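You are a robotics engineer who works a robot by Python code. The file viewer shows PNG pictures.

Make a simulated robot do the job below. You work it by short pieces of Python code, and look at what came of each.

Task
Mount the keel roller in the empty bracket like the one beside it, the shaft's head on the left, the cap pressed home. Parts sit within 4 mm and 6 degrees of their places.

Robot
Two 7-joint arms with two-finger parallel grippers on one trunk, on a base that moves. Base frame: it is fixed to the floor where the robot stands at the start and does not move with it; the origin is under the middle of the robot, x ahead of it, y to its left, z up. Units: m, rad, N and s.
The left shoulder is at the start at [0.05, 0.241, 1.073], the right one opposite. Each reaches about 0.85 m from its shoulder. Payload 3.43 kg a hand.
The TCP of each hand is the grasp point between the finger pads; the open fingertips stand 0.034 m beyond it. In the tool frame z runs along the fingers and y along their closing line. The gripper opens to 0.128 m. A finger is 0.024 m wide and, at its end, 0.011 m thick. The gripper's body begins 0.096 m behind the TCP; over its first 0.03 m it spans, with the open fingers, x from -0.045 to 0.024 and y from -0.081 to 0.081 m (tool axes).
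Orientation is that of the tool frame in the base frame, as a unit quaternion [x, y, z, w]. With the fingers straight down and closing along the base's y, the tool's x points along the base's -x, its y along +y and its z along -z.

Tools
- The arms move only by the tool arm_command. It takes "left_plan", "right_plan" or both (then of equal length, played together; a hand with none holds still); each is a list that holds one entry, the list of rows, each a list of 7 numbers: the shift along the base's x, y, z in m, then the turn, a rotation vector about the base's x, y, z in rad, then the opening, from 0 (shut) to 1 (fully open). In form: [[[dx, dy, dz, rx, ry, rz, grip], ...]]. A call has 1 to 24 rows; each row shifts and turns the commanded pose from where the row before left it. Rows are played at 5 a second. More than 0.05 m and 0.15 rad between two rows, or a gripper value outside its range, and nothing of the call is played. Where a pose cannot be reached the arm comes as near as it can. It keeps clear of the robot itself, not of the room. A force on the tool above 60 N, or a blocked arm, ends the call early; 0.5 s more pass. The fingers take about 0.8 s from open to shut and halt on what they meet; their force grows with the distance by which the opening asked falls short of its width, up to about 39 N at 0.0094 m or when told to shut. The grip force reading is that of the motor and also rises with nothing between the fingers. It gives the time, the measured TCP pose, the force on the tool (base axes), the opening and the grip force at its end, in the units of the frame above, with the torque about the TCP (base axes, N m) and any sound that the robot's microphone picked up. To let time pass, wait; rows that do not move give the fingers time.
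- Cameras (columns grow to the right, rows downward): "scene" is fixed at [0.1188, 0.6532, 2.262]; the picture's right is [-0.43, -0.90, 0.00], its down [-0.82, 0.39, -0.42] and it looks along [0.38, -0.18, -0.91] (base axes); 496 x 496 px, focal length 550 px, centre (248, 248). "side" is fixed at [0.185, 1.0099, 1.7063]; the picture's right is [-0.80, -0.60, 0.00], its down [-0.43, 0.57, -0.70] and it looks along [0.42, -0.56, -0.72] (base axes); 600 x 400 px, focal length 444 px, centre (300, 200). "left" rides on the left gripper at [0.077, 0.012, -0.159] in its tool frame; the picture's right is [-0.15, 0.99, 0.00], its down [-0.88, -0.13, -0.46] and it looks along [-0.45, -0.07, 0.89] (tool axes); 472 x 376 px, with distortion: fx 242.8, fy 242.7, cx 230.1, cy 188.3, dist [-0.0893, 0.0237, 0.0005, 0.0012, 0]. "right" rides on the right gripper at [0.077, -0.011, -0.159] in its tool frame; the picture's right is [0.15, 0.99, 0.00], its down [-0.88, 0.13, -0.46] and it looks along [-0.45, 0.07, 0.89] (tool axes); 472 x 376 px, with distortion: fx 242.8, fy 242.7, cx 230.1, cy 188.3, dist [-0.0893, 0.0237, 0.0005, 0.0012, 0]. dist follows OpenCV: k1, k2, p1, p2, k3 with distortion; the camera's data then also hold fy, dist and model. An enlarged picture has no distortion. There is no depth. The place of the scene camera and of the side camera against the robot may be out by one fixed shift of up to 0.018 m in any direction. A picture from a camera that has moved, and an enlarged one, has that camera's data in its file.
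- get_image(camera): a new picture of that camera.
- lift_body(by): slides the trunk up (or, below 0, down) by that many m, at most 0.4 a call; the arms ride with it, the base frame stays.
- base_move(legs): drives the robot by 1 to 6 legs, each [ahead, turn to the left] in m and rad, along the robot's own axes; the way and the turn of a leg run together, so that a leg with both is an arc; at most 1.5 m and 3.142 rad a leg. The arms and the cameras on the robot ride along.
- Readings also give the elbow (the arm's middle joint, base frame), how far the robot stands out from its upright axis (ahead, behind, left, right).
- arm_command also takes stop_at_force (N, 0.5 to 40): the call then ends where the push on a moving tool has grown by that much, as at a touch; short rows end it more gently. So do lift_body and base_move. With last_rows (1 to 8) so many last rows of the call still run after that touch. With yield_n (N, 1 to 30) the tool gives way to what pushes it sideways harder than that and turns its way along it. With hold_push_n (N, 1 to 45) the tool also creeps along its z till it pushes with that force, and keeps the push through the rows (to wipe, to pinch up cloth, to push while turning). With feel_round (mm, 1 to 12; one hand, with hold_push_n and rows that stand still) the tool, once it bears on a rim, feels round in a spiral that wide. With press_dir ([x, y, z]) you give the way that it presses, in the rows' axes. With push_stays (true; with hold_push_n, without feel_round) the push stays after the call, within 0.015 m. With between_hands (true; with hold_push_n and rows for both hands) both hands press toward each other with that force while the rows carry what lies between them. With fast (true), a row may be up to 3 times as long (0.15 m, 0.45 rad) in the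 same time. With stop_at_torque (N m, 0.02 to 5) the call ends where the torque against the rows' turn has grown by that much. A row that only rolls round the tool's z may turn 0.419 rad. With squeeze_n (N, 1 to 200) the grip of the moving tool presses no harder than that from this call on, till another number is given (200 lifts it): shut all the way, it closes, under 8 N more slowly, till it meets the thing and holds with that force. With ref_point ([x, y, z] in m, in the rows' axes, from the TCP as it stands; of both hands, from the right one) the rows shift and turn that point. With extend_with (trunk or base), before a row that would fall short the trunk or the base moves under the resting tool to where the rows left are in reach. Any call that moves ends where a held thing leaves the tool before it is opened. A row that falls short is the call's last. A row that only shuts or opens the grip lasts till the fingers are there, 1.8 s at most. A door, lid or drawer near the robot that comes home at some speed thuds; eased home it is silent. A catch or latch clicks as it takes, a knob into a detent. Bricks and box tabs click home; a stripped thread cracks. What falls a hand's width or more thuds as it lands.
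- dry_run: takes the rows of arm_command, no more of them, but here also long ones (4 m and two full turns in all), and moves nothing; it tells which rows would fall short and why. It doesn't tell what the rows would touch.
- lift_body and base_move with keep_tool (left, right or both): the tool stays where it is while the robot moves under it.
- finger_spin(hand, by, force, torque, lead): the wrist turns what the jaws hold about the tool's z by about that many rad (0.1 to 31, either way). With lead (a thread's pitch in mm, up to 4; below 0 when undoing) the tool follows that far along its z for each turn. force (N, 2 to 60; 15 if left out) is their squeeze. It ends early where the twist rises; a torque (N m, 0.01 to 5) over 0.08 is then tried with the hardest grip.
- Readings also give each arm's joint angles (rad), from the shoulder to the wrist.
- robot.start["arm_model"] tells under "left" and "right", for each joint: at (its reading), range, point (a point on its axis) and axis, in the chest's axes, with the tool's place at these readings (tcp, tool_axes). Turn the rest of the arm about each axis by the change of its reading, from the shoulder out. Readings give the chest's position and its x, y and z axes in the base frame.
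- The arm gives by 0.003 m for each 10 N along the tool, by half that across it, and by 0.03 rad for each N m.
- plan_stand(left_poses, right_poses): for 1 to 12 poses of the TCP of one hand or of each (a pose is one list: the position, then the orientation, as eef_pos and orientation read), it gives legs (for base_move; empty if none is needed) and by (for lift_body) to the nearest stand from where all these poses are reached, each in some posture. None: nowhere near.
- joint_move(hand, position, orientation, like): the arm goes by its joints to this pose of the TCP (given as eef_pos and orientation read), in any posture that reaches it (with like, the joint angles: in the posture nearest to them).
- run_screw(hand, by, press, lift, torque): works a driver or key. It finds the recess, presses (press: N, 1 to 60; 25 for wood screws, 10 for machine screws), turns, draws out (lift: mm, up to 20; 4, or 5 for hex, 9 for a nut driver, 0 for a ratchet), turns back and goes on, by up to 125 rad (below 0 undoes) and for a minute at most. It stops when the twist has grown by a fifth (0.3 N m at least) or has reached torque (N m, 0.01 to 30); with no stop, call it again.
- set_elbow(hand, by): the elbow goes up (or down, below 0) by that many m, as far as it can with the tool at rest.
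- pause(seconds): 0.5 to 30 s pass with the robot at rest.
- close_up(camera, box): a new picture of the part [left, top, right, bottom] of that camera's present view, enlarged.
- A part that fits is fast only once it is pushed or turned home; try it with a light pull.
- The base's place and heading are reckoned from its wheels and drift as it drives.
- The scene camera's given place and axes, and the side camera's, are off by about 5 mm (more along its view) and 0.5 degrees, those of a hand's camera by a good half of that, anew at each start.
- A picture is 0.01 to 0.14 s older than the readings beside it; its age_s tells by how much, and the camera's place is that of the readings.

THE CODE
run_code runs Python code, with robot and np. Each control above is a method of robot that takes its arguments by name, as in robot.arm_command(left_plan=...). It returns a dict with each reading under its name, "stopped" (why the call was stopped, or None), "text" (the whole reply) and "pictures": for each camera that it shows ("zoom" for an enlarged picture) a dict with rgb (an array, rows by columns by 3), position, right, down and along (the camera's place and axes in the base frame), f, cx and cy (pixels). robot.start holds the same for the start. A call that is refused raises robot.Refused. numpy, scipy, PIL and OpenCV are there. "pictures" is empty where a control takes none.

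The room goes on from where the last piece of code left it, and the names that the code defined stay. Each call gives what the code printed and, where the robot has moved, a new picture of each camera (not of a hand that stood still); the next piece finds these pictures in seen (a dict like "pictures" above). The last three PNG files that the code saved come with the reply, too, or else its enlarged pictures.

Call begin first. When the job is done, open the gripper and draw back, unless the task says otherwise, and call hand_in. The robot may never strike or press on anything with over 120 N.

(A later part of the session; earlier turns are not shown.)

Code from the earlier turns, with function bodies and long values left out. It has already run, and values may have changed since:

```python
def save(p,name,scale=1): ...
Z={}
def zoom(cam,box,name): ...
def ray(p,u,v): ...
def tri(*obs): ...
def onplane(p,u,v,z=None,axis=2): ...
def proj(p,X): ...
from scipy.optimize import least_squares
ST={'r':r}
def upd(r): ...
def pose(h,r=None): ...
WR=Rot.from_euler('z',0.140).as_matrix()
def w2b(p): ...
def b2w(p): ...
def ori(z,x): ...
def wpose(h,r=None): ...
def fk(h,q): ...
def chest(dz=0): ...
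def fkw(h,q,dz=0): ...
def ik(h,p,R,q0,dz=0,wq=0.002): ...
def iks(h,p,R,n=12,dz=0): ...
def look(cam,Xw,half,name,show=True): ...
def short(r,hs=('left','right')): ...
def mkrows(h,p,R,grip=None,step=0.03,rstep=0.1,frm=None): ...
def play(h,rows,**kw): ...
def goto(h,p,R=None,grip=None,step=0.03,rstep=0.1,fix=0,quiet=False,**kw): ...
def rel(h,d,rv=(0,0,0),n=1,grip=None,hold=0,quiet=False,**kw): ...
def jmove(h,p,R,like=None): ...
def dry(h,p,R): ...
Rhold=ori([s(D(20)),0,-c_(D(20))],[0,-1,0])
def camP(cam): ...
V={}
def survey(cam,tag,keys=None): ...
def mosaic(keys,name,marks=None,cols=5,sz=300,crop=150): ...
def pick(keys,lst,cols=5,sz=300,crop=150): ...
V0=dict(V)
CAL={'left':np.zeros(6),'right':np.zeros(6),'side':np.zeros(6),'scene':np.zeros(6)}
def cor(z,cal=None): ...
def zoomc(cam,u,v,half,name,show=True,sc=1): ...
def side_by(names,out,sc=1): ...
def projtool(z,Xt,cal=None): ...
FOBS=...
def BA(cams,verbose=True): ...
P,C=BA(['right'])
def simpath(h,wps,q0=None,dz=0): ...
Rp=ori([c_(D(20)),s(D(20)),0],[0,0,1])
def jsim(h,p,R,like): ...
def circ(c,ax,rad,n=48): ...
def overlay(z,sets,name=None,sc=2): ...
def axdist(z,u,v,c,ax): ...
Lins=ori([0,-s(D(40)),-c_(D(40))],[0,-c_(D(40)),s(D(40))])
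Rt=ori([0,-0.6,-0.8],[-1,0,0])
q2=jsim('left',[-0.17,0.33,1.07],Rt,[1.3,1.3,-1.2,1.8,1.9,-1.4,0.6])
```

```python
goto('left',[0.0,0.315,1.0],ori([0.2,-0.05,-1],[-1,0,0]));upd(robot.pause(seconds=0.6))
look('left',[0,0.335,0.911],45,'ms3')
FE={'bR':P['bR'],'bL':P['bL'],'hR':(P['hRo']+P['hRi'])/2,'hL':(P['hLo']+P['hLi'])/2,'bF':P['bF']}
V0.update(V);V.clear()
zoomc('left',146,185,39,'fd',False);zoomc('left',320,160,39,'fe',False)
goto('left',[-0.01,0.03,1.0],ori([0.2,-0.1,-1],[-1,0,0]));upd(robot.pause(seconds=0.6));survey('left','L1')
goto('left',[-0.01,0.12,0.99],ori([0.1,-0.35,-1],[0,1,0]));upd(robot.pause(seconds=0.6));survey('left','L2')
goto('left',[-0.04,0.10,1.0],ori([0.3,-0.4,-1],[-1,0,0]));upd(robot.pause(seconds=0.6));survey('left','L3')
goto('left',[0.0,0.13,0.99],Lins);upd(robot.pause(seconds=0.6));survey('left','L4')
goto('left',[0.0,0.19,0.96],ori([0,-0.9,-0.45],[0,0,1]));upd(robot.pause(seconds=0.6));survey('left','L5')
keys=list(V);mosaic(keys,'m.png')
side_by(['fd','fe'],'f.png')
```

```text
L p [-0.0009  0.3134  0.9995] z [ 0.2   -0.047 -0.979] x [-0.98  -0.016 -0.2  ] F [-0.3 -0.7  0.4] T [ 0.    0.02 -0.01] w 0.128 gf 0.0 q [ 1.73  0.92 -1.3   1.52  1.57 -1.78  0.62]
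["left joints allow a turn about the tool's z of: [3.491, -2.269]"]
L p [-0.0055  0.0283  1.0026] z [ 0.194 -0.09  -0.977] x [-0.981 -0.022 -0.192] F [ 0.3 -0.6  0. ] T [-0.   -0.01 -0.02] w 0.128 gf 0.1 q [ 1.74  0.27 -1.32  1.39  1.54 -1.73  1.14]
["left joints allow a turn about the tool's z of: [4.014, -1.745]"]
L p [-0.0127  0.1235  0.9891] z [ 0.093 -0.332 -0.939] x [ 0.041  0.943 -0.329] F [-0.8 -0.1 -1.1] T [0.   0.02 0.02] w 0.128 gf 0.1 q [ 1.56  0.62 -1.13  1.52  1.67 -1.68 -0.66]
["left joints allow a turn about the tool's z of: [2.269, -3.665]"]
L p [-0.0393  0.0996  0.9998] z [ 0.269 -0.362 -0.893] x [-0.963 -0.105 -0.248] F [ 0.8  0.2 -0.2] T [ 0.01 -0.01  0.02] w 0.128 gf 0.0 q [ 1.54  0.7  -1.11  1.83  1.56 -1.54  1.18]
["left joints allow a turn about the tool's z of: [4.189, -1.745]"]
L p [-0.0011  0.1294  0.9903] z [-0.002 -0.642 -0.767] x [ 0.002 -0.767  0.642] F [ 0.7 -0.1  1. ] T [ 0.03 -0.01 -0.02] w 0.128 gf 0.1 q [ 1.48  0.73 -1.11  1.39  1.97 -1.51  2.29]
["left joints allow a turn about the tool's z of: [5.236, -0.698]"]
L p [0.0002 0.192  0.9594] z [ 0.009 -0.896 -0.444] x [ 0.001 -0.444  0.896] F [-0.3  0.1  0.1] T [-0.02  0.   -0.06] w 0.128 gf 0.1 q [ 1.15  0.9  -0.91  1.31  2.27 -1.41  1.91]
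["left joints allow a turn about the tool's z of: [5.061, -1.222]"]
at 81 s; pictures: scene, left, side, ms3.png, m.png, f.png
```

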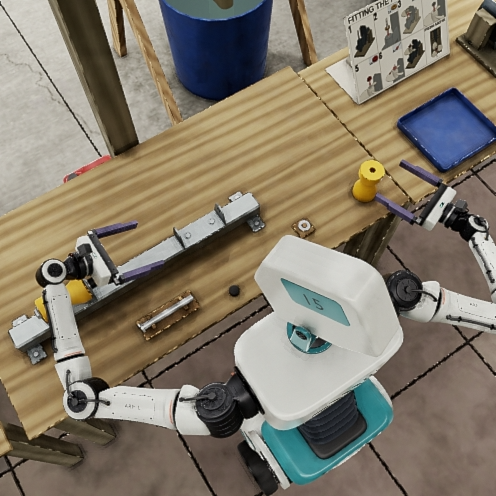

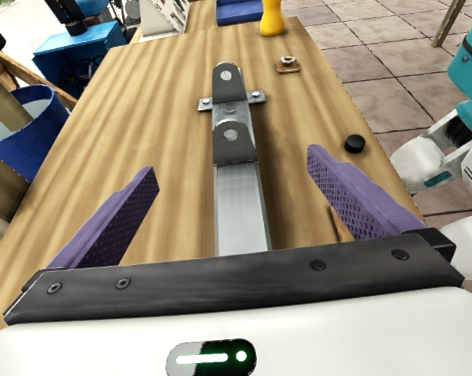

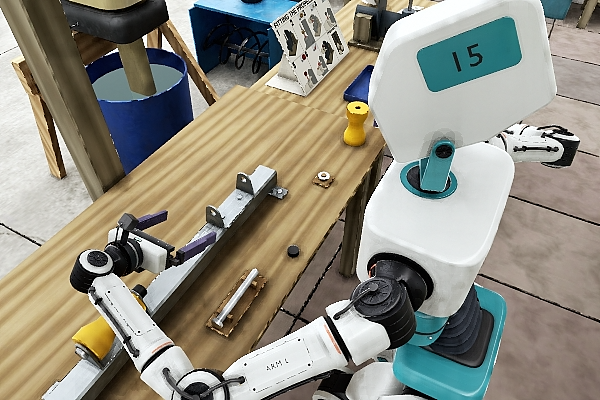

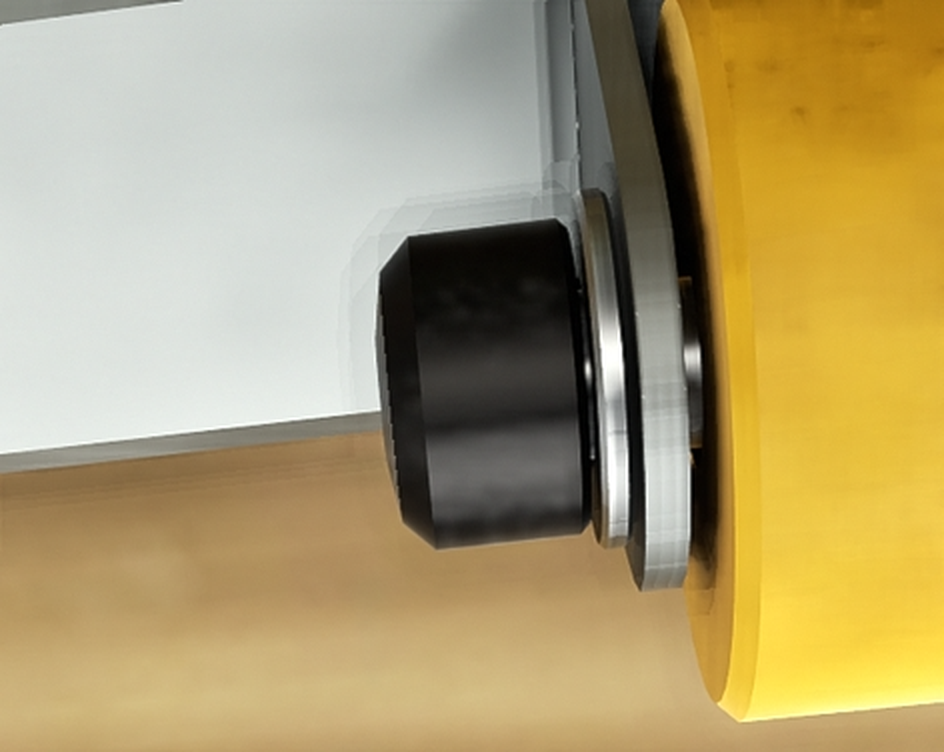

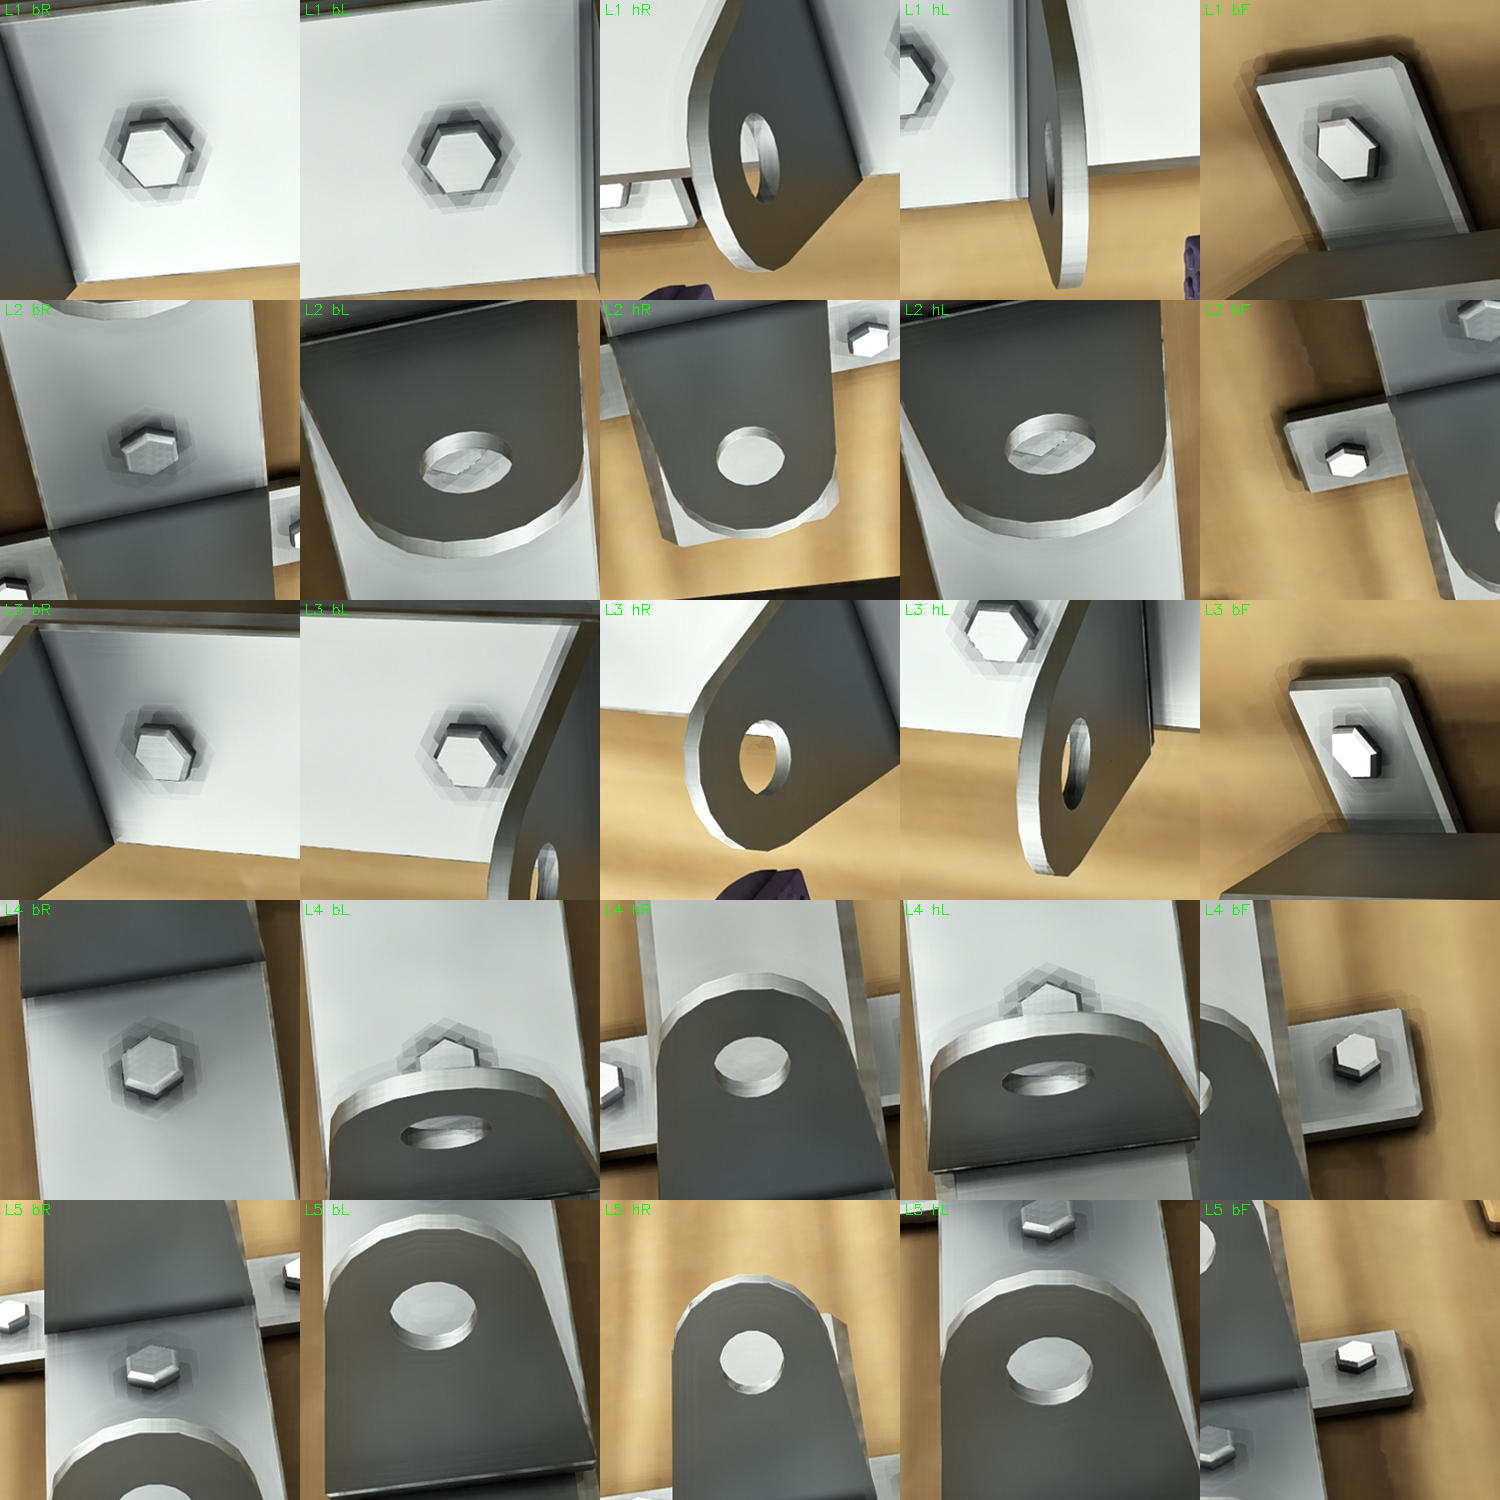

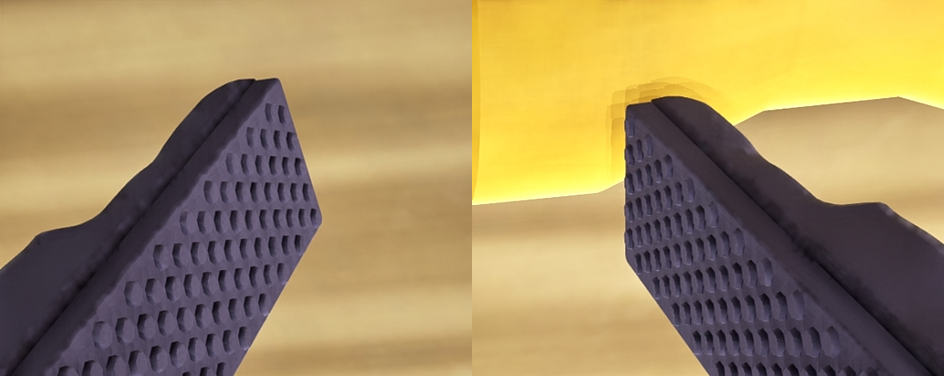

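```python
pick(keys,[('bR',155,158),('bL',460,163),('hRi',759,159),('hLi',1050,166),('bF',1344,149),
('bR',150,458),('hRi',750,456),('hLo',1051,444),('bF',1346,463),
('bR',161,757),('bL',468,760),('hRi',765,757),('hLo',1076,764),('bF',1351,752),
('bR',152,1062),('hRi',752,1067),('hLo',1047,1078),('bF',1356,1054),
('bR',152,1360),('hRi',752,1362),('hLo',1049,1371),('bF',1356,1353)])
FOBS+=[(Z['fd'],1,-1,278,78),(Z['fd'],-1,-1,322,221),(Z['fe'],1,1,627-472,104),(Z['fe'],-1,1,626-472,259)]
P,C=BA(['right','left']);CAL.update(C)
goto('left',[-0.15,0.20,0.95],Lins);upd(robot.pause(seconds=0.6))
look('left',[-0.153,0.21,0.826],110,'sh2')
look('left',[-0.195,0.022,0.812],39,'cap1')
```

```text
bR [-0.     -0.0302  0.8692] [0.0002 0.0003 0.0004]
bL [-0.0001  0.0492  0.8693] [0.0002 0.0003 0.0004]
hRo [-0.0002 -0.0599  0.9102] [0.0002 0.0004 0.0004]
hLi [0.0001 0.0755 0.9102] [0.0002 0.0003 0.0004]
bF [-0.052  -0.1498  0.8123] [0.0004 0.0006 0.0005]
t,hw,d,zt [0.0036 0.0117 0.0007 0.033 ] {'right': array([-0.0016, -0.0022,  0.0082,  0.0036, -0.0015,  0.0048]), 'left': array([-0.0004, -0.0026,  0.0031,  0.0023, -0.0002, -0.0042])} [0.0004 0.0005 0.001  0.0018 0.0017 0.0017 0.0004 0.0004 0.001  0.0014 0.0015 0.0018] cost 104.08593889567973 96
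L1 [-0.1171 -0.1348 -0.1005  0.5547  0.6421 -1.6067]
L2 [-0.3084  0.7324 -0.4972 -0.5908  0.9269 -0.0542]
L3 [-0.2763  0.9073 -0.669   1.1874  0.7873  1.3311]
L4 [ 0.5398 -0.4712  0.0967  0.3002 -0.723   0.2534]
L5 [ 0.3577 -0.4343  0.5661 -1.187  -0.0119  0.1981]
R1 [-0.4189 -0.5294 -0.0687 -0.2882  0.3132 -0.9413]
R2 [ 0.5702  0.3233  0.4318  0.0707 -1.3198  1.1063]
R3 [ 1.1155  0.5486  0.1913  1.7257 -1.9974  0.1756]
R4 [-0.84   -0.754  -0.1533 -1.1822  1.5148  0.1019]
R5 [-0.9927 -0.4283 -0.0496 -0.342   1.8789  1.5265]
R6 [ 0.3664  0.2398  0.2634  1.3279 -0.429  -1.1301]
max res mm 0.6808755934870482
L p [-0.1516  0.1991  0.9495] z [-0.001 -0.64  -0.768] x [-0.006 -0.768  0.64 ] F [ 0.6 -0.2  1.1] T [ 0.    0.02 -0.01] w 0.128 gf 0.1 q [ 1.18  1.27 -0.94  2.04  2.08 -1.36  2.32]
["left joints allow a turn about the tool's z of: [5.411, -0.698]"]
at 83 s; pictures: scene, left, side, sh2.png, cap1.png
```

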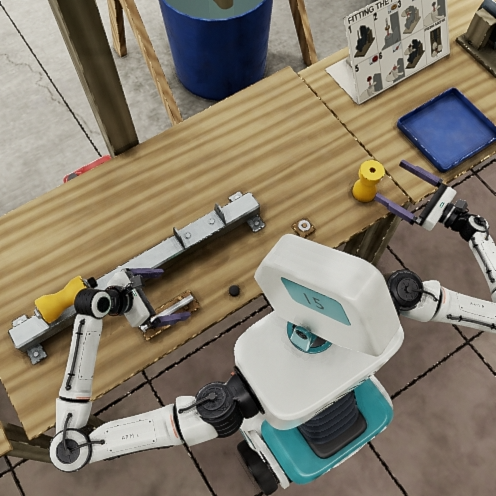

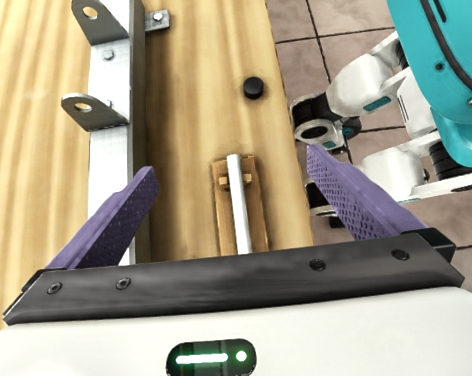

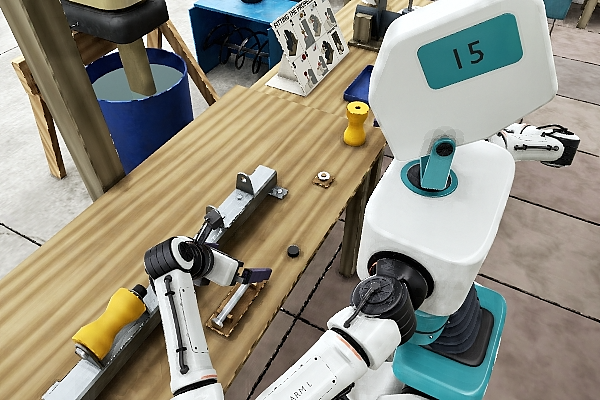

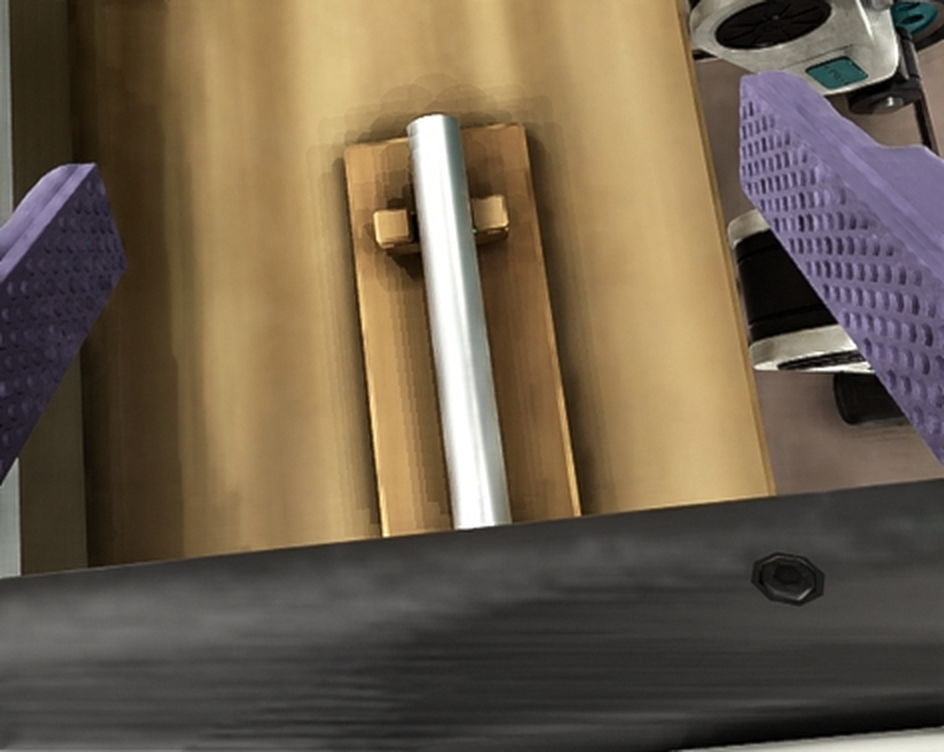

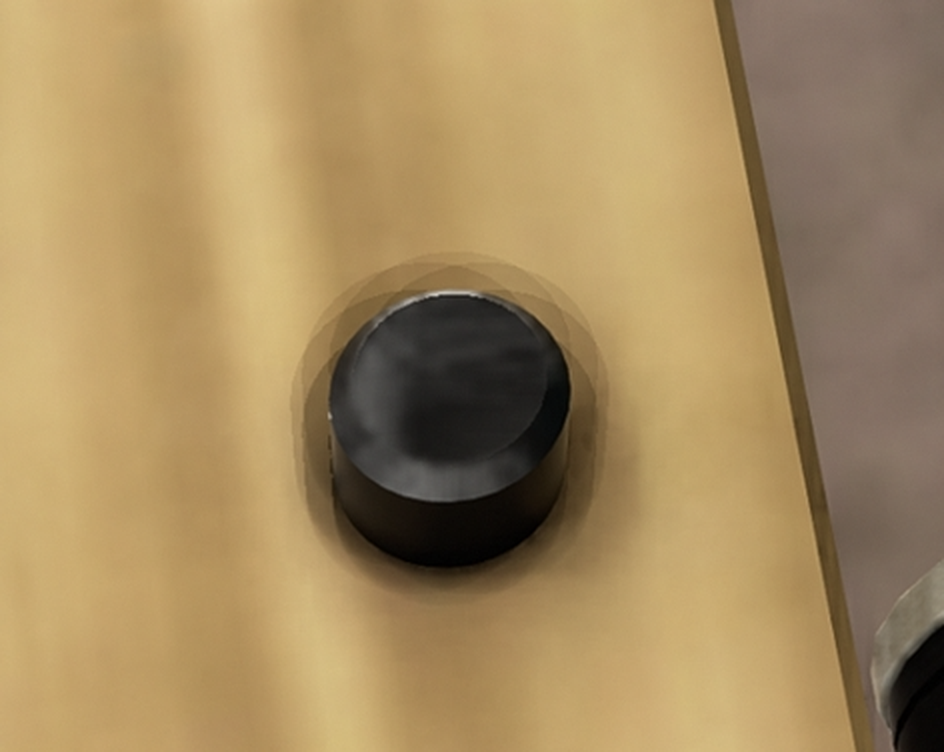

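```python
goto('left',[-0.15,0.30,0.93],Lins);upd(robot.pause(seconds=0.6))
look('left',[-0.153,0.21,0.826],110,'sh3')
goto('left',[-0.13,0.20,0.93],ori([0.25,-0.1,-1],[-1,0,0]));upd(robot.pause(seconds=0.6))
look('left',[-0.153,0.21,0.826],110,'sh4')
look('left',[-0.195,0.022,0.812],39,'cap2')
```

```text
L p [-0.1488  0.3005  0.9311] z [ 0.003 -0.644 -0.765] x [ 0.002 -0.765  0.644] F [0.1 0.4 0. ] T [ 0.03 -0.02 -0.02] w 0.128 gf 0.1 q [ 1.06  1.46 -0.91  1.86  2.21 -1.46  1.98]
["left joints allow a turn about the tool's z of: [5.061, -1.047]"]
L p [-0.1305  0.1994  0.9287] z [ 0.245 -0.091 -0.965] x [-0.97  -0.023 -0.243] F [ 0.4  0.  -0.2] T [-0.04  0.01 -0.01] w 0.128 gf 0.1 q [ 1.36  0.95 -1.01  2.22  1.5  -1.78  1.22]
["left joints allow a turn about the tool's z of: [4.189, -1.745]"]
at 90 s; pictures: scene, left, side, sh3.png, sh4.png, cap2.png
```

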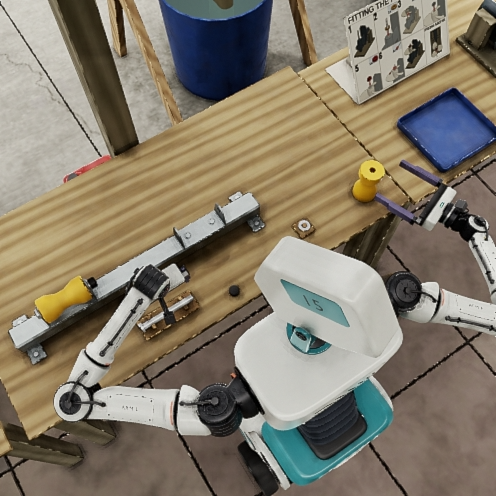

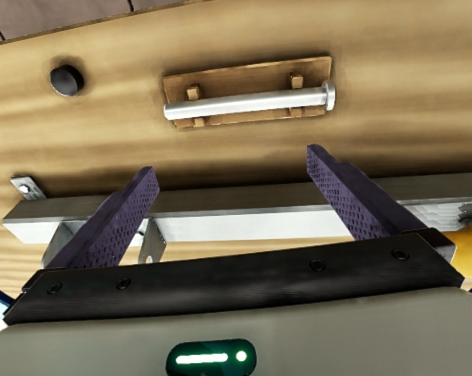

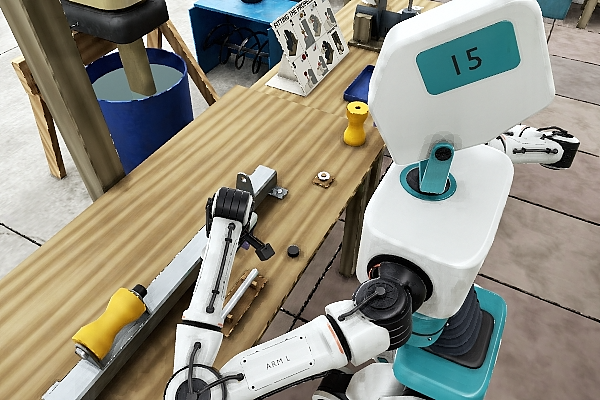

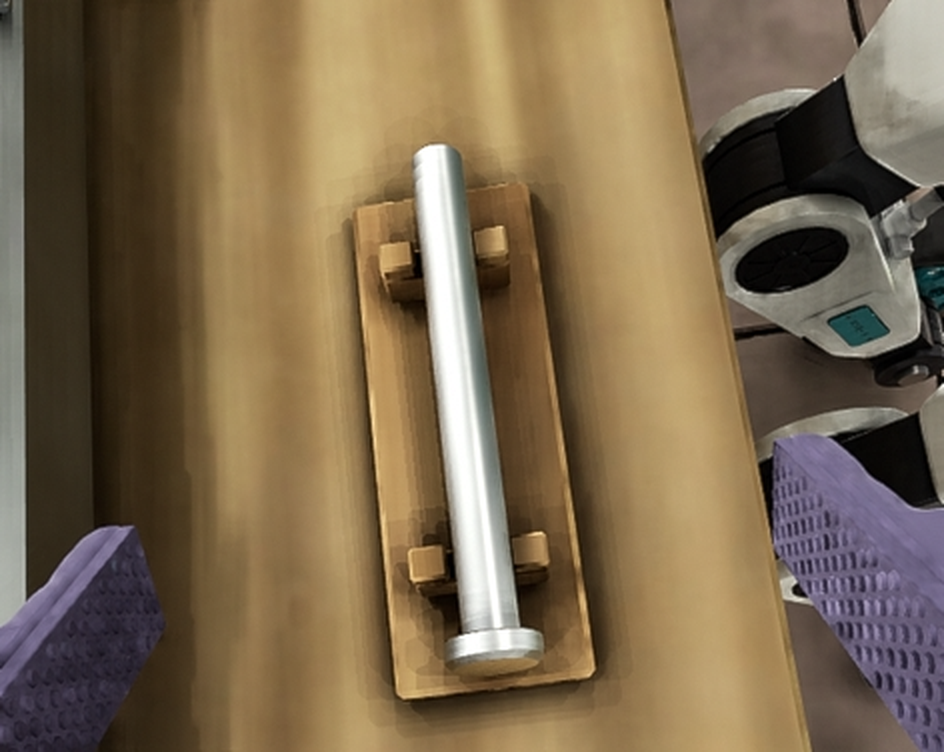

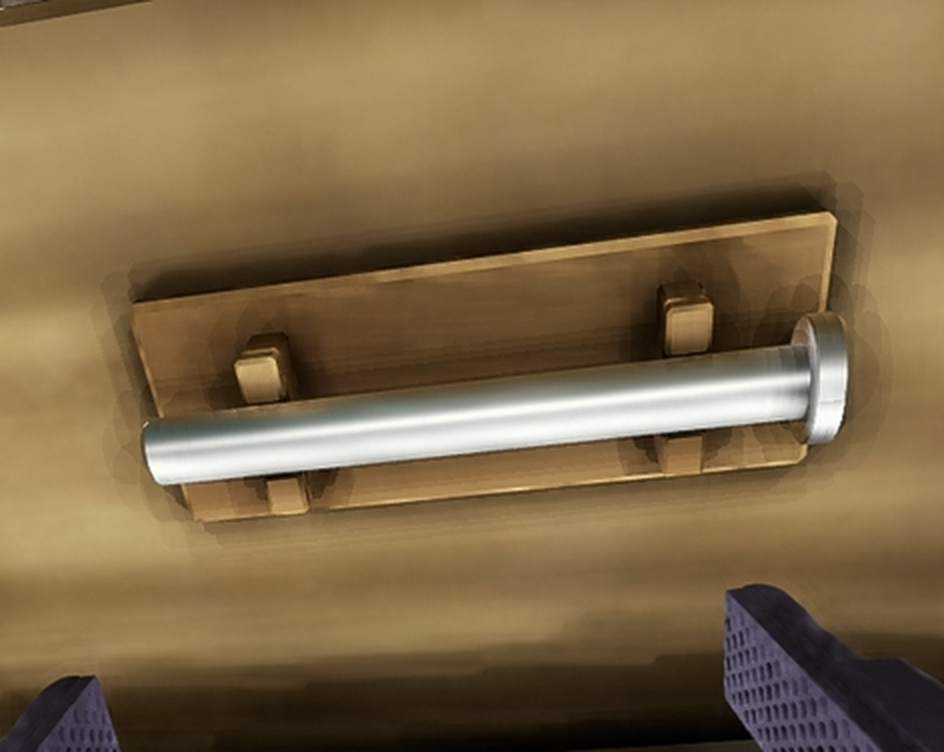

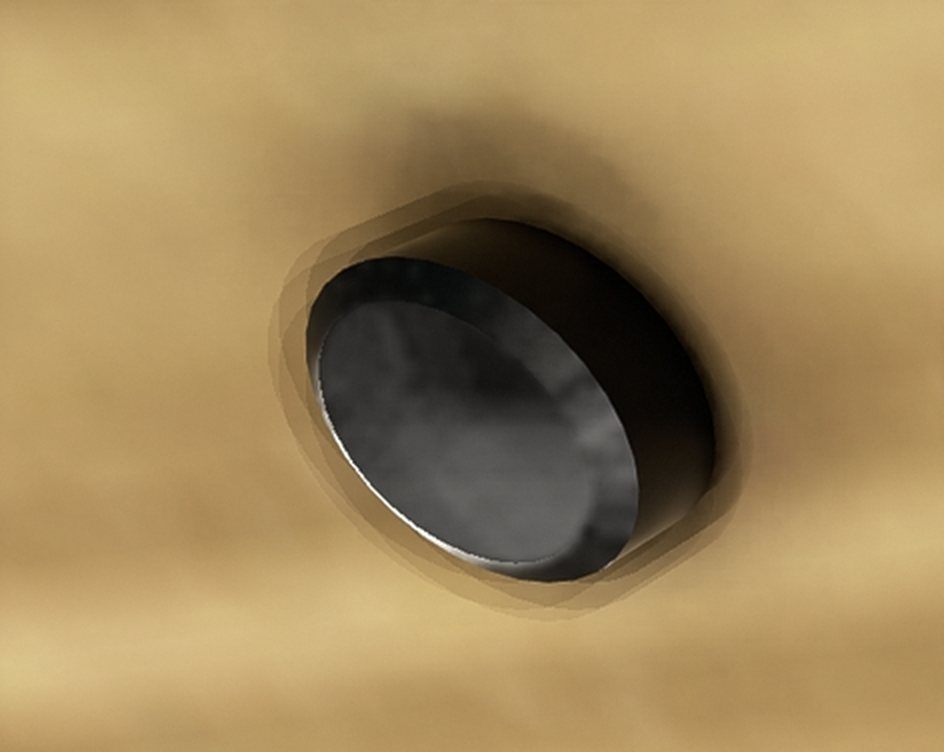

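```python
def sdist(z,u,v,c,ax):
    o,d=ray(cor(z),u,v);o=b2w(o);d=WR.T@d;ax=np.array(ax,float);ax=ax/np.linalg.norm(ax);n=np.cross(d,ax);n/=np.linalg.norm(n)
    t=np.linalg.solve(np.column_stack([d,-ax,n]),np.array(c)-o);return t[2],t[1]
sil={'sh1':[(200,375),(760,377),(200,449),(760,463)],'sh2':[(409,135),(453,520),(459,130),(510,518)],'sh3':[(414,165),(461,622),(463,160),(519,620)],'sh4':[(165,420),(780,346),(170,484),(780,421)]}
def f(x):
    return [abs(sdist(Z[k],u/2-.25,v/2-.25,[x[0],0.2,x[1]],[x[2],1,x[3]])[0])-x[4] for k in sil for u,v in sil[k]]
so=least_squares(f,[-0.153,0.826,0,0,0.008],x_scale=1e-3);print(so.x,(so.fun*1000).round(2))
sc_=np.array([so.x[0],0.2,so.x[1]]);sax=np.array([so.x[2],1,so.x[3]]);sax/=np.linalg.norm(sax)
for k,uv in[('sh4',(150,453)),('sh4',(803,380)),('sh4',(835,378)),('sh1',(848,418)),('sh3',(495,666))]:
    print(k,uv,sc_+sax*sdist(Z[k],uv[0]/2,uv[1]/2,sc_,sax)[1])
print('head R',sdist(Z['sh3'],444/2,655/2,sc_,sax),sdist(Z['sh3'],544/2,645/2,sc_,sax))
for n,o in dict(post1=[('sh1',683,340),('sh3',531,550),('sh4',688,327)],post2=[('sh1',691,496),('sh3',427,565)],base=[('sh1',897,240),('sh3',588,674),('sh4',828,220)]).items():
    X,e=tri(*[(cor(Z[k]),u/2,v/2) for k,u,v in o]);print(n,b2w(X),e)
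Xc,e=tri((cor(Z['cap1']),448/2,377/2),(cor(Z['cap2']),456/2,432/2));Xc=b2w(Xc);print('cap',Xc,e)
up=[0,0,1]
ims=[overlay(Z[k],[circ(Xc,up,0.0125),circ(Xc-[0,0,0.003],up,0.0155),circ(Xc-[0,0,0.02],up,0.0155)],sc=1.5) for k in['cap1','cap2']]
save(np.hstack(ims),'m.png')
```

```text
[-0.1511  0.8294  0.006  -0.0188  0.0079] [-0.22 -0.11  0.71  0.07 -0.72 -0.64  0.28  0.84  0.23  0.82 -0.66 -0.35 -0.12  0.35 -0.59  0.1 ]
sh4 (150, 453) [-0.1515  0.1286  0.8308]
sh4 (803, 380) [-0.1506  0.285   0.8278]
sh4 (835, 378) [-0.1506  0.292   0.8277]
sh1 (848, 418) [-0.1506  0.2919  0.8277]
sh3 (495, 666) [-0.1506  0.2916  0.8277]
head R (np.float64(-0.014258057273191132), np.float64(0.08701496020661025)) (np.float64(0.013698382144196887), np.float64(0.08735263604313886))
post1 [-0.1646  0.2588  0.825 ] [0.0003, 0.0004, 0.0003]
post2 [-0.134   0.2588  0.8241] [0.0002, 0.0002]
base [-0.1774  0.2926  0.8035] [0.0008, 0.0009, 0.0003]
cap [-0.1933  0.0197  0.8178] [0.0004, 0.0004]
at 90 s; pictures: m.png
```

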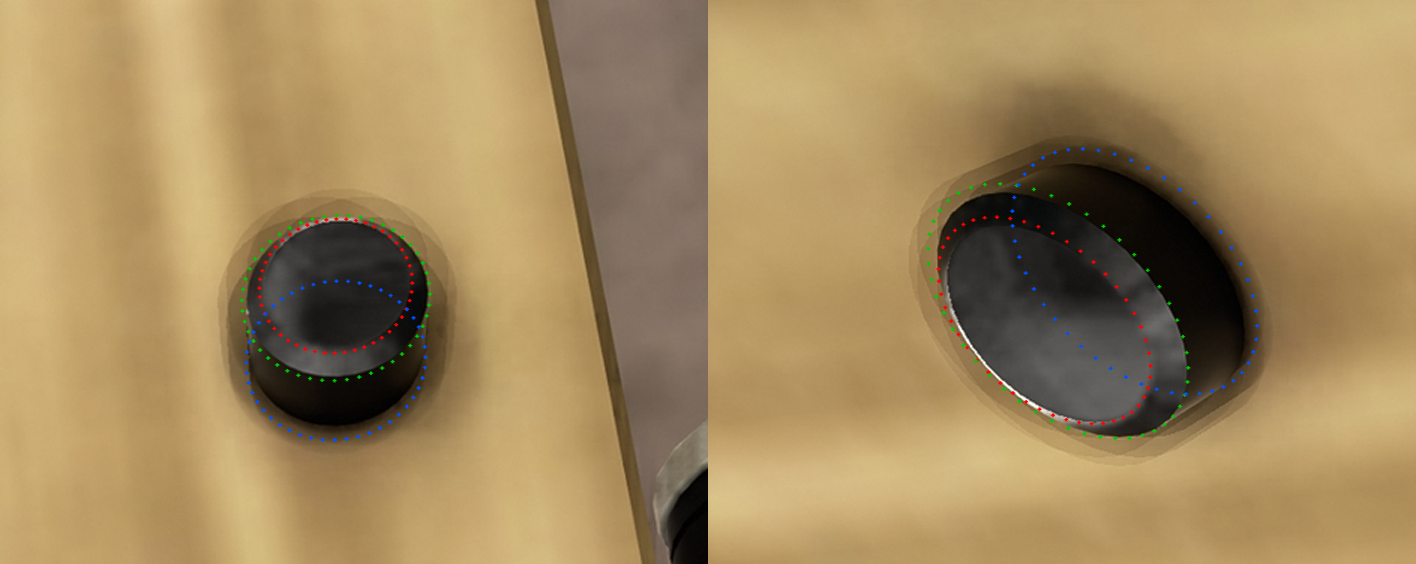

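```python
goto('left',[-0.151,0.25,0.95],Lins)
Xr,e=tri((cor(Z['ro1']),597/2-.25,404/2-.25),(cor(Z['ro3']),336/1.5,309/1.5),(cor(Z['ro5']),(1045-708)/1.5,287/1.5));Xr=b2w(Xr);print(Xr,e)
rc=np.array([Xr[0],Xr[1],0.8625])
goto('right',rc-0.085*Rp[:,2],Rp,grip=0.75)
goto('right',rc-0.014*Rp[:,2],Rp,step=0.015,stop_at_force=6)
goto('right',rc-0.014*Rp[:,2],Rp);upd(robot.pause(seconds=0.6))
z=look('right',rc+[0,0,0.02],130,'ro6',show=False)
overlay(z,[circ(rc+[0,0,0.063],up,0.0102),circ(rc+[0,0,0.061],up,0.035),circ(rc,up,0.0235)],'m.png')
```

```text
L p [-0.1515  0.2488  0.9503] z [ 0.    -0.645 -0.765] x [ 0.    -0.765  0.645] F [-0.2  0.3  0. ] T [-0.01  0.02  0.  ] w 0.128 gf 0.1 q [ 1.11  1.36 -0.86  1.95  2.16 -1.45  2.18]
["left joints allow a turn about the tool's z of: [5.236, -0.873]"]
[-0.1391 -0.4873  0.9261] [0.0004, 0.0007, 0.0006]
R p [-0.2191 -0.5173  0.8605] z [0.942 0.336 0.003] x [-0.005  0.002  1.   ] F [-0.6  0.3 -0.3] T [-0.01 -0.03  0.02] w 0.0961 gf 0.1 q [ 2.02  2.43 -2.3   1.78 -0.15  0.85 -2.  ]
["right joints allow a turn about the tool's z of: [5.934, -1.222]"]
R p [-0.1522 -0.4923  0.8639] z [ 0.941  0.337 -0.001] x [ 0.002 -0.001  1.   ] F [-0.6  0.6 -0.3] T [-0.   -0.01  0.01] w 0.0961 gf 0.0 q [ 2.15  2.32 -2.42  1.83 -0.14  0.66 -2.  ]
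["right joints allow a turn about the tool's z of: [5.76, -1.396]"]
R p [-0.1532 -0.4922  0.8634] z [ 0.938  0.347 -0.001] x [ 0.002 -0.003  1.   ] F [-0.3  0.3  0.4] T [-0.02  0.01  0.03] w 0.0961 gf 0.1 q [ 2.16  2.31 -2.42  1.82 -0.14  0.67 -2.  ]
["right joints allow a turn about the tool's z of: [5.76, -1.396]"]
at 99 s; pictures: scene, right, left, side, m.png
```

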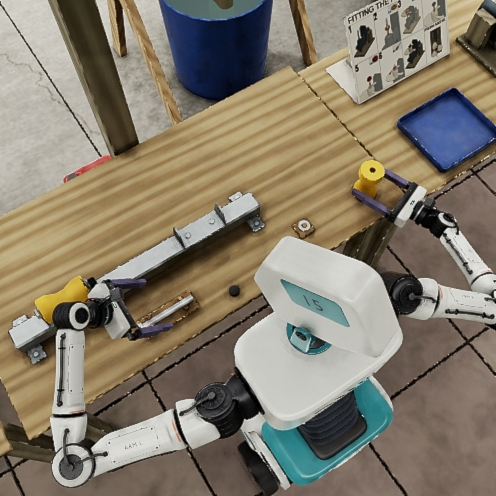

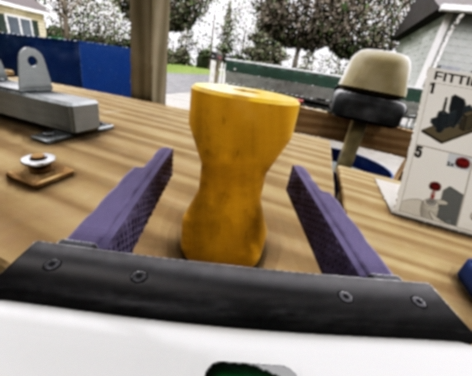

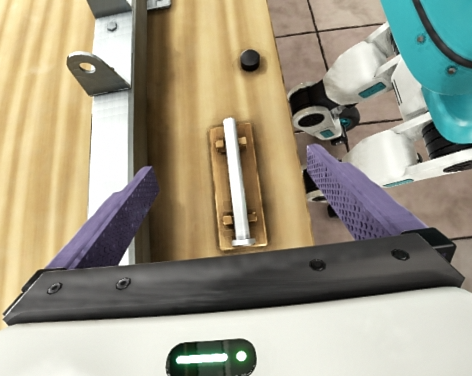

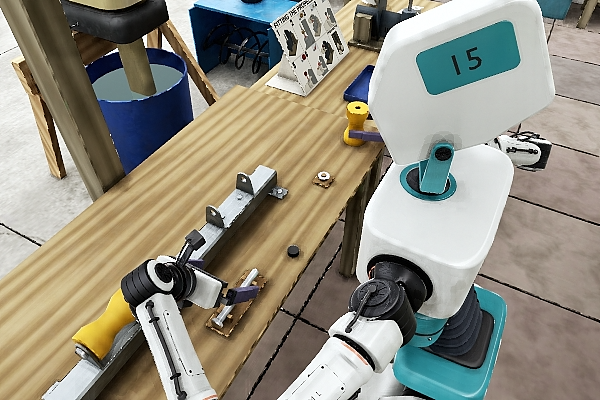

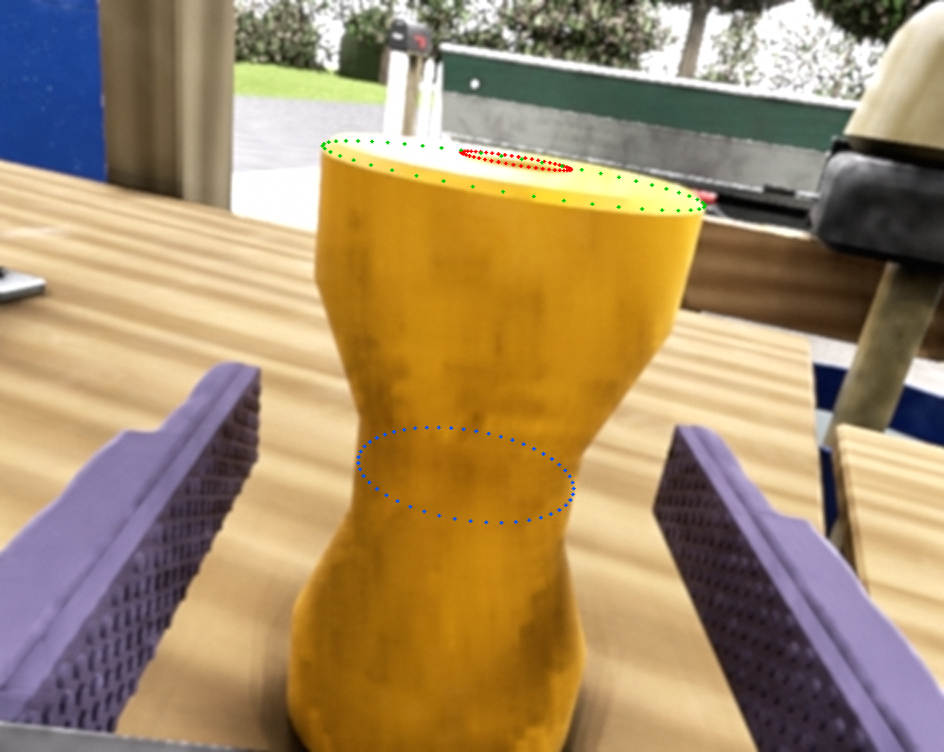

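```python
rel('right',[0,0,-0.0005],grip=0.45,hold=3)
rel('right',[0,0,0],grip=0.36,hold=3)
rel('right',[0,0,0],grip=0.0,hold=3)
rel('right',[0,0,0.03],n=4,hold=3)
z=look('right',rc+[0,0,0.05],130,'ro7')
```

```text
R p [-0.1516 -0.4925  0.8604] z [0.938 0.345 0.   ] x [ 0.    -0.001  1.   ] F [0.2 0.1 0.1] T [-0.03  0.02  0.02] w 0.058 gf 0.0 q [ 2.16  2.31 -2.43  1.81 -0.14  0.67 -2.  ]
["right joints allow a turn about the tool's z of: [5.76, -1.396]"]
R p [-0.1517 -0.4922  0.8604] z [ 0.938  0.347 -0.001] x [ 0.002 -0.003  1.   ] F [ 0.2 -0.3  0.1] T [ 0.02 -0.   -0.03] w 0.0492 gf 12.3 q [ 2.16  2.31 -2.43  1.81 -0.14  0.67 -2.  ]
["right joints allow a turn about the tool's z of: [5.76, -1.396]"]
R p [-0.1517 -0.4922  0.8603] z [ 0.938  0.346 -0.001] x [ 0.002 -0.001  1.   ] F [-0.6 -0.6 -0.2] T [-0.02  0.01  0.02] w 0.0486 gf 38.0 q [ 2.16  2.31 -2.43  1.81 -0.14  0.67 -2.  ]
["right joints allow a turn about the tool's z of: [5.76, -1.396]"]
R p [-0.1514 -0.4921  0.8931] z [ 0.937  0.348 -0.002] x [0.001 0.004 1.   ] F [ 0.7  0.  -3.7] T [-0.03  0.06  0.02] w 0.0486 gf 37.3 q [ 2.09  2.29 -2.33  1.88 -0.14  0.63 -1.94]
["right joints allow a turn about the tool's z of: [5.76, -1.571]"]
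at 105 s; pictures: scene, right, side, ro7.png
```

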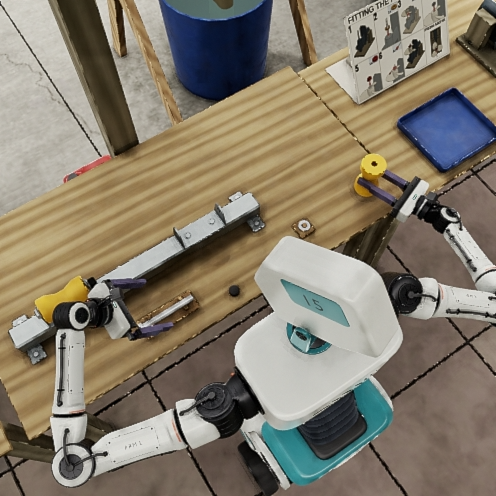

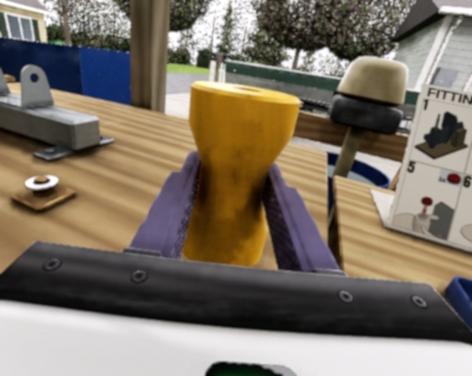

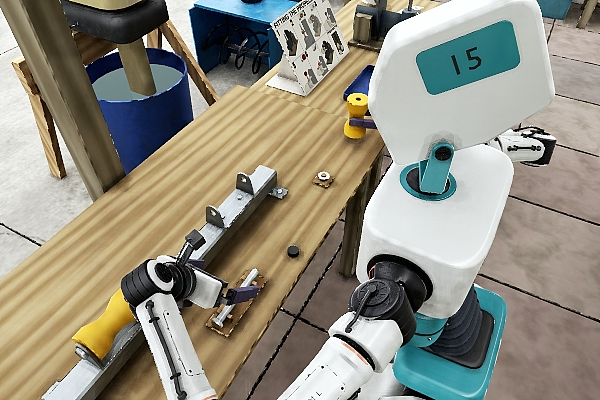

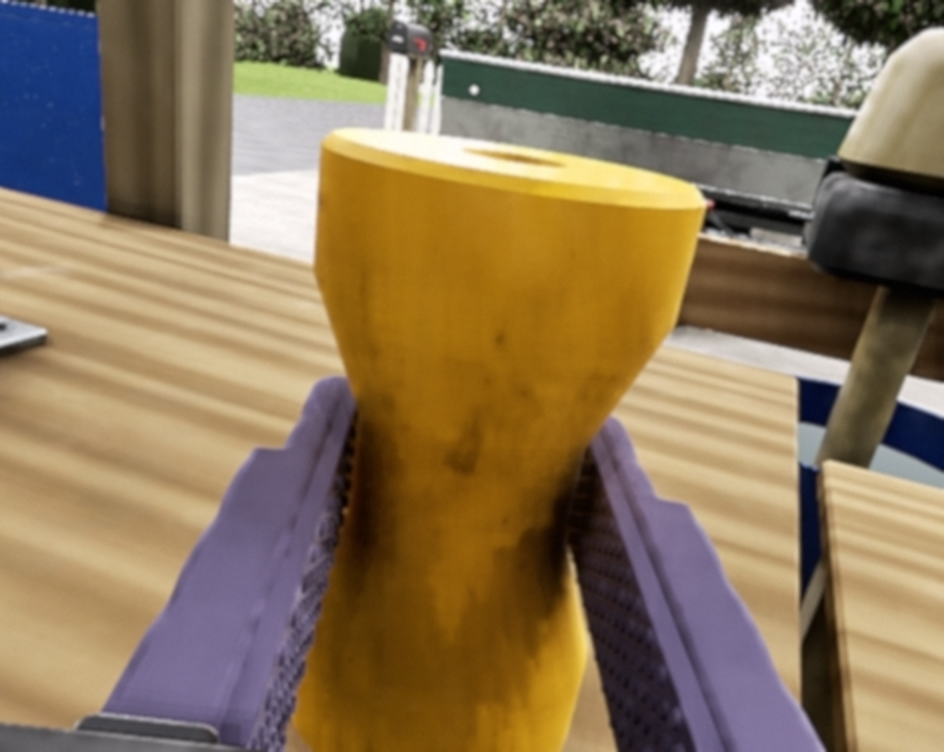

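```python
goto('right',[-0.15,-0.49,1.07],Rp)
Rm=ori([0.8,0,-0.6],[0,-1,0.3])
q1=jsim('right',[-0.08,-0.45,1.06],Rm,[1.81,1.73,-1.31,2.14,1.44,-1.16,-1.36])
```

```text
R p [-0.1494 -0.4893  1.0712] z [ 0.94   0.342 -0.002] x [ 0.003 -0.003  1.   ] F [-0.3  0.6 -4.4] T [-0.04  0.04  0.02] w 0.0486 gf 37.0 q [ 1.66  2.23 -1.61  2.07 -0.13  0.52 -1.45]
["right joints allow a turn about the tool's z of: [5.585, -2.269]"]
target [ 1.16  1.8  -0.75  2.14  1.5  -1.02 -1.33] err 0.0 margin 0.37
   [-0.149 -0.49   1.071] [ 0.94  0.34 -0.  ] [ 0. -0.  1.] wrist [-0.37 -0.57  1.07] elbow [-0.66 -0.5   1.05]
   [-0.119 -0.515  1.131] [0.98 0.18 0.12] [-0.08 -0.21  0.97] wrist [-0.35 -0.56  1.1 ] elbow [-0.65 -0.51  1.07]
   [-0.095 -0.535  1.163] [0.99 0.01 0.14] [-0.12 -0.43  0.9 ] wrist [-0.33 -0.54  1.13] elbow [-0.63 -0.52  1.09]
   [-0.075 -0.543  1.166] [ 0.99 -0.11  0.05] [-0.11 -0.63  0.77] wrist [-0.31 -0.52  1.15] elbow [-0.6  -0.53  1.1 ]
   [-0.061 -0.533  1.143] [ 0.98 -0.16 -0.13] [-0.06 -0.8   0.6 ] wrist [-0.29 -0.49  1.17] elbow [-0.58 -0.54  1.1 ]
   [-0.061 -0.501  1.104] [ 0.92 -0.13 -0.36] [ 0.03 -0.92  0.4 ] wrist [-0.28 -0.47  1.19] elbow [-0.56 -0.54  1.11]
   [-0.08 -0.45  1.06] [ 0.8 -0.  -0.6] [ 0.14 -0.97  0.19] wrist [-0.27 -0.45  1.2 ] elbow [-0.54 -0.55  1.11]
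at 107 s; pictures: scene, right, side
```

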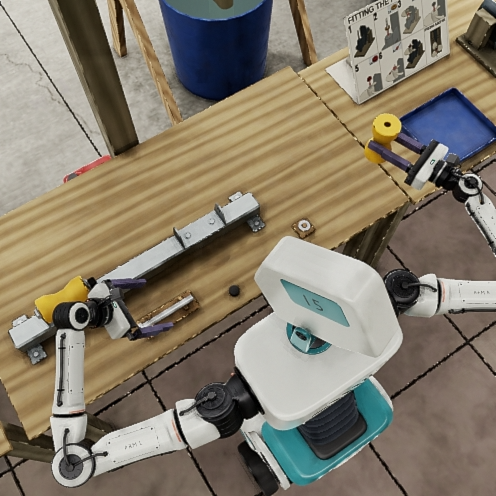

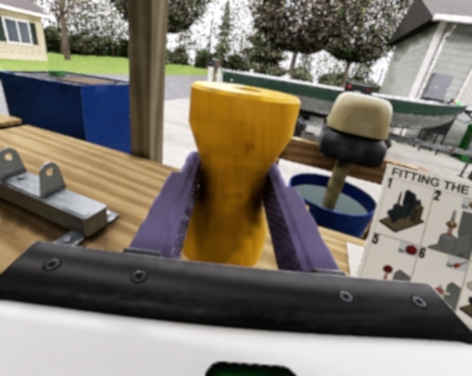

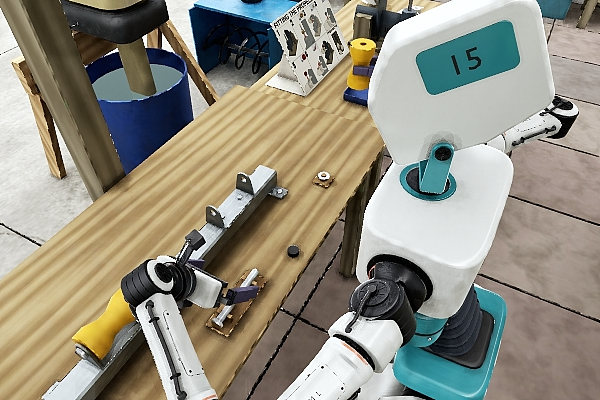

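```python
jmove('right',[-0.08,-0.45,1.06],Rm,q1)
goto('right',[-0.04,-0.2,1.06],Rhold)
RT=np.array([0.002,0,0.0135])  # roller centre in the right tool frame (first guess)
HC=np.array([0.0,0.0097,0.9102])
goto('right',HC+[0,0,0.08]-Rhold@RT,Rhold,fix=1)
```

```text
Traceback (most recent call last):
  File "code36", line 2, in <module>
    jmove('right',[-0.08,-0.45,1.06],Rm,q1)
    ~~~~~^^^^^^^^^^^^^^^^^^^^^^^^^^^^^^^^^^
  File "code9", line 38, in jmove
    r=upd(robot.joint_move(**kw));short(r,[h]);return r
          ~~~~~~~~~~~~~~~~^^^^^^
Refused: it found no way there; nothing moved
at 107 s; pictures: scene, side
```

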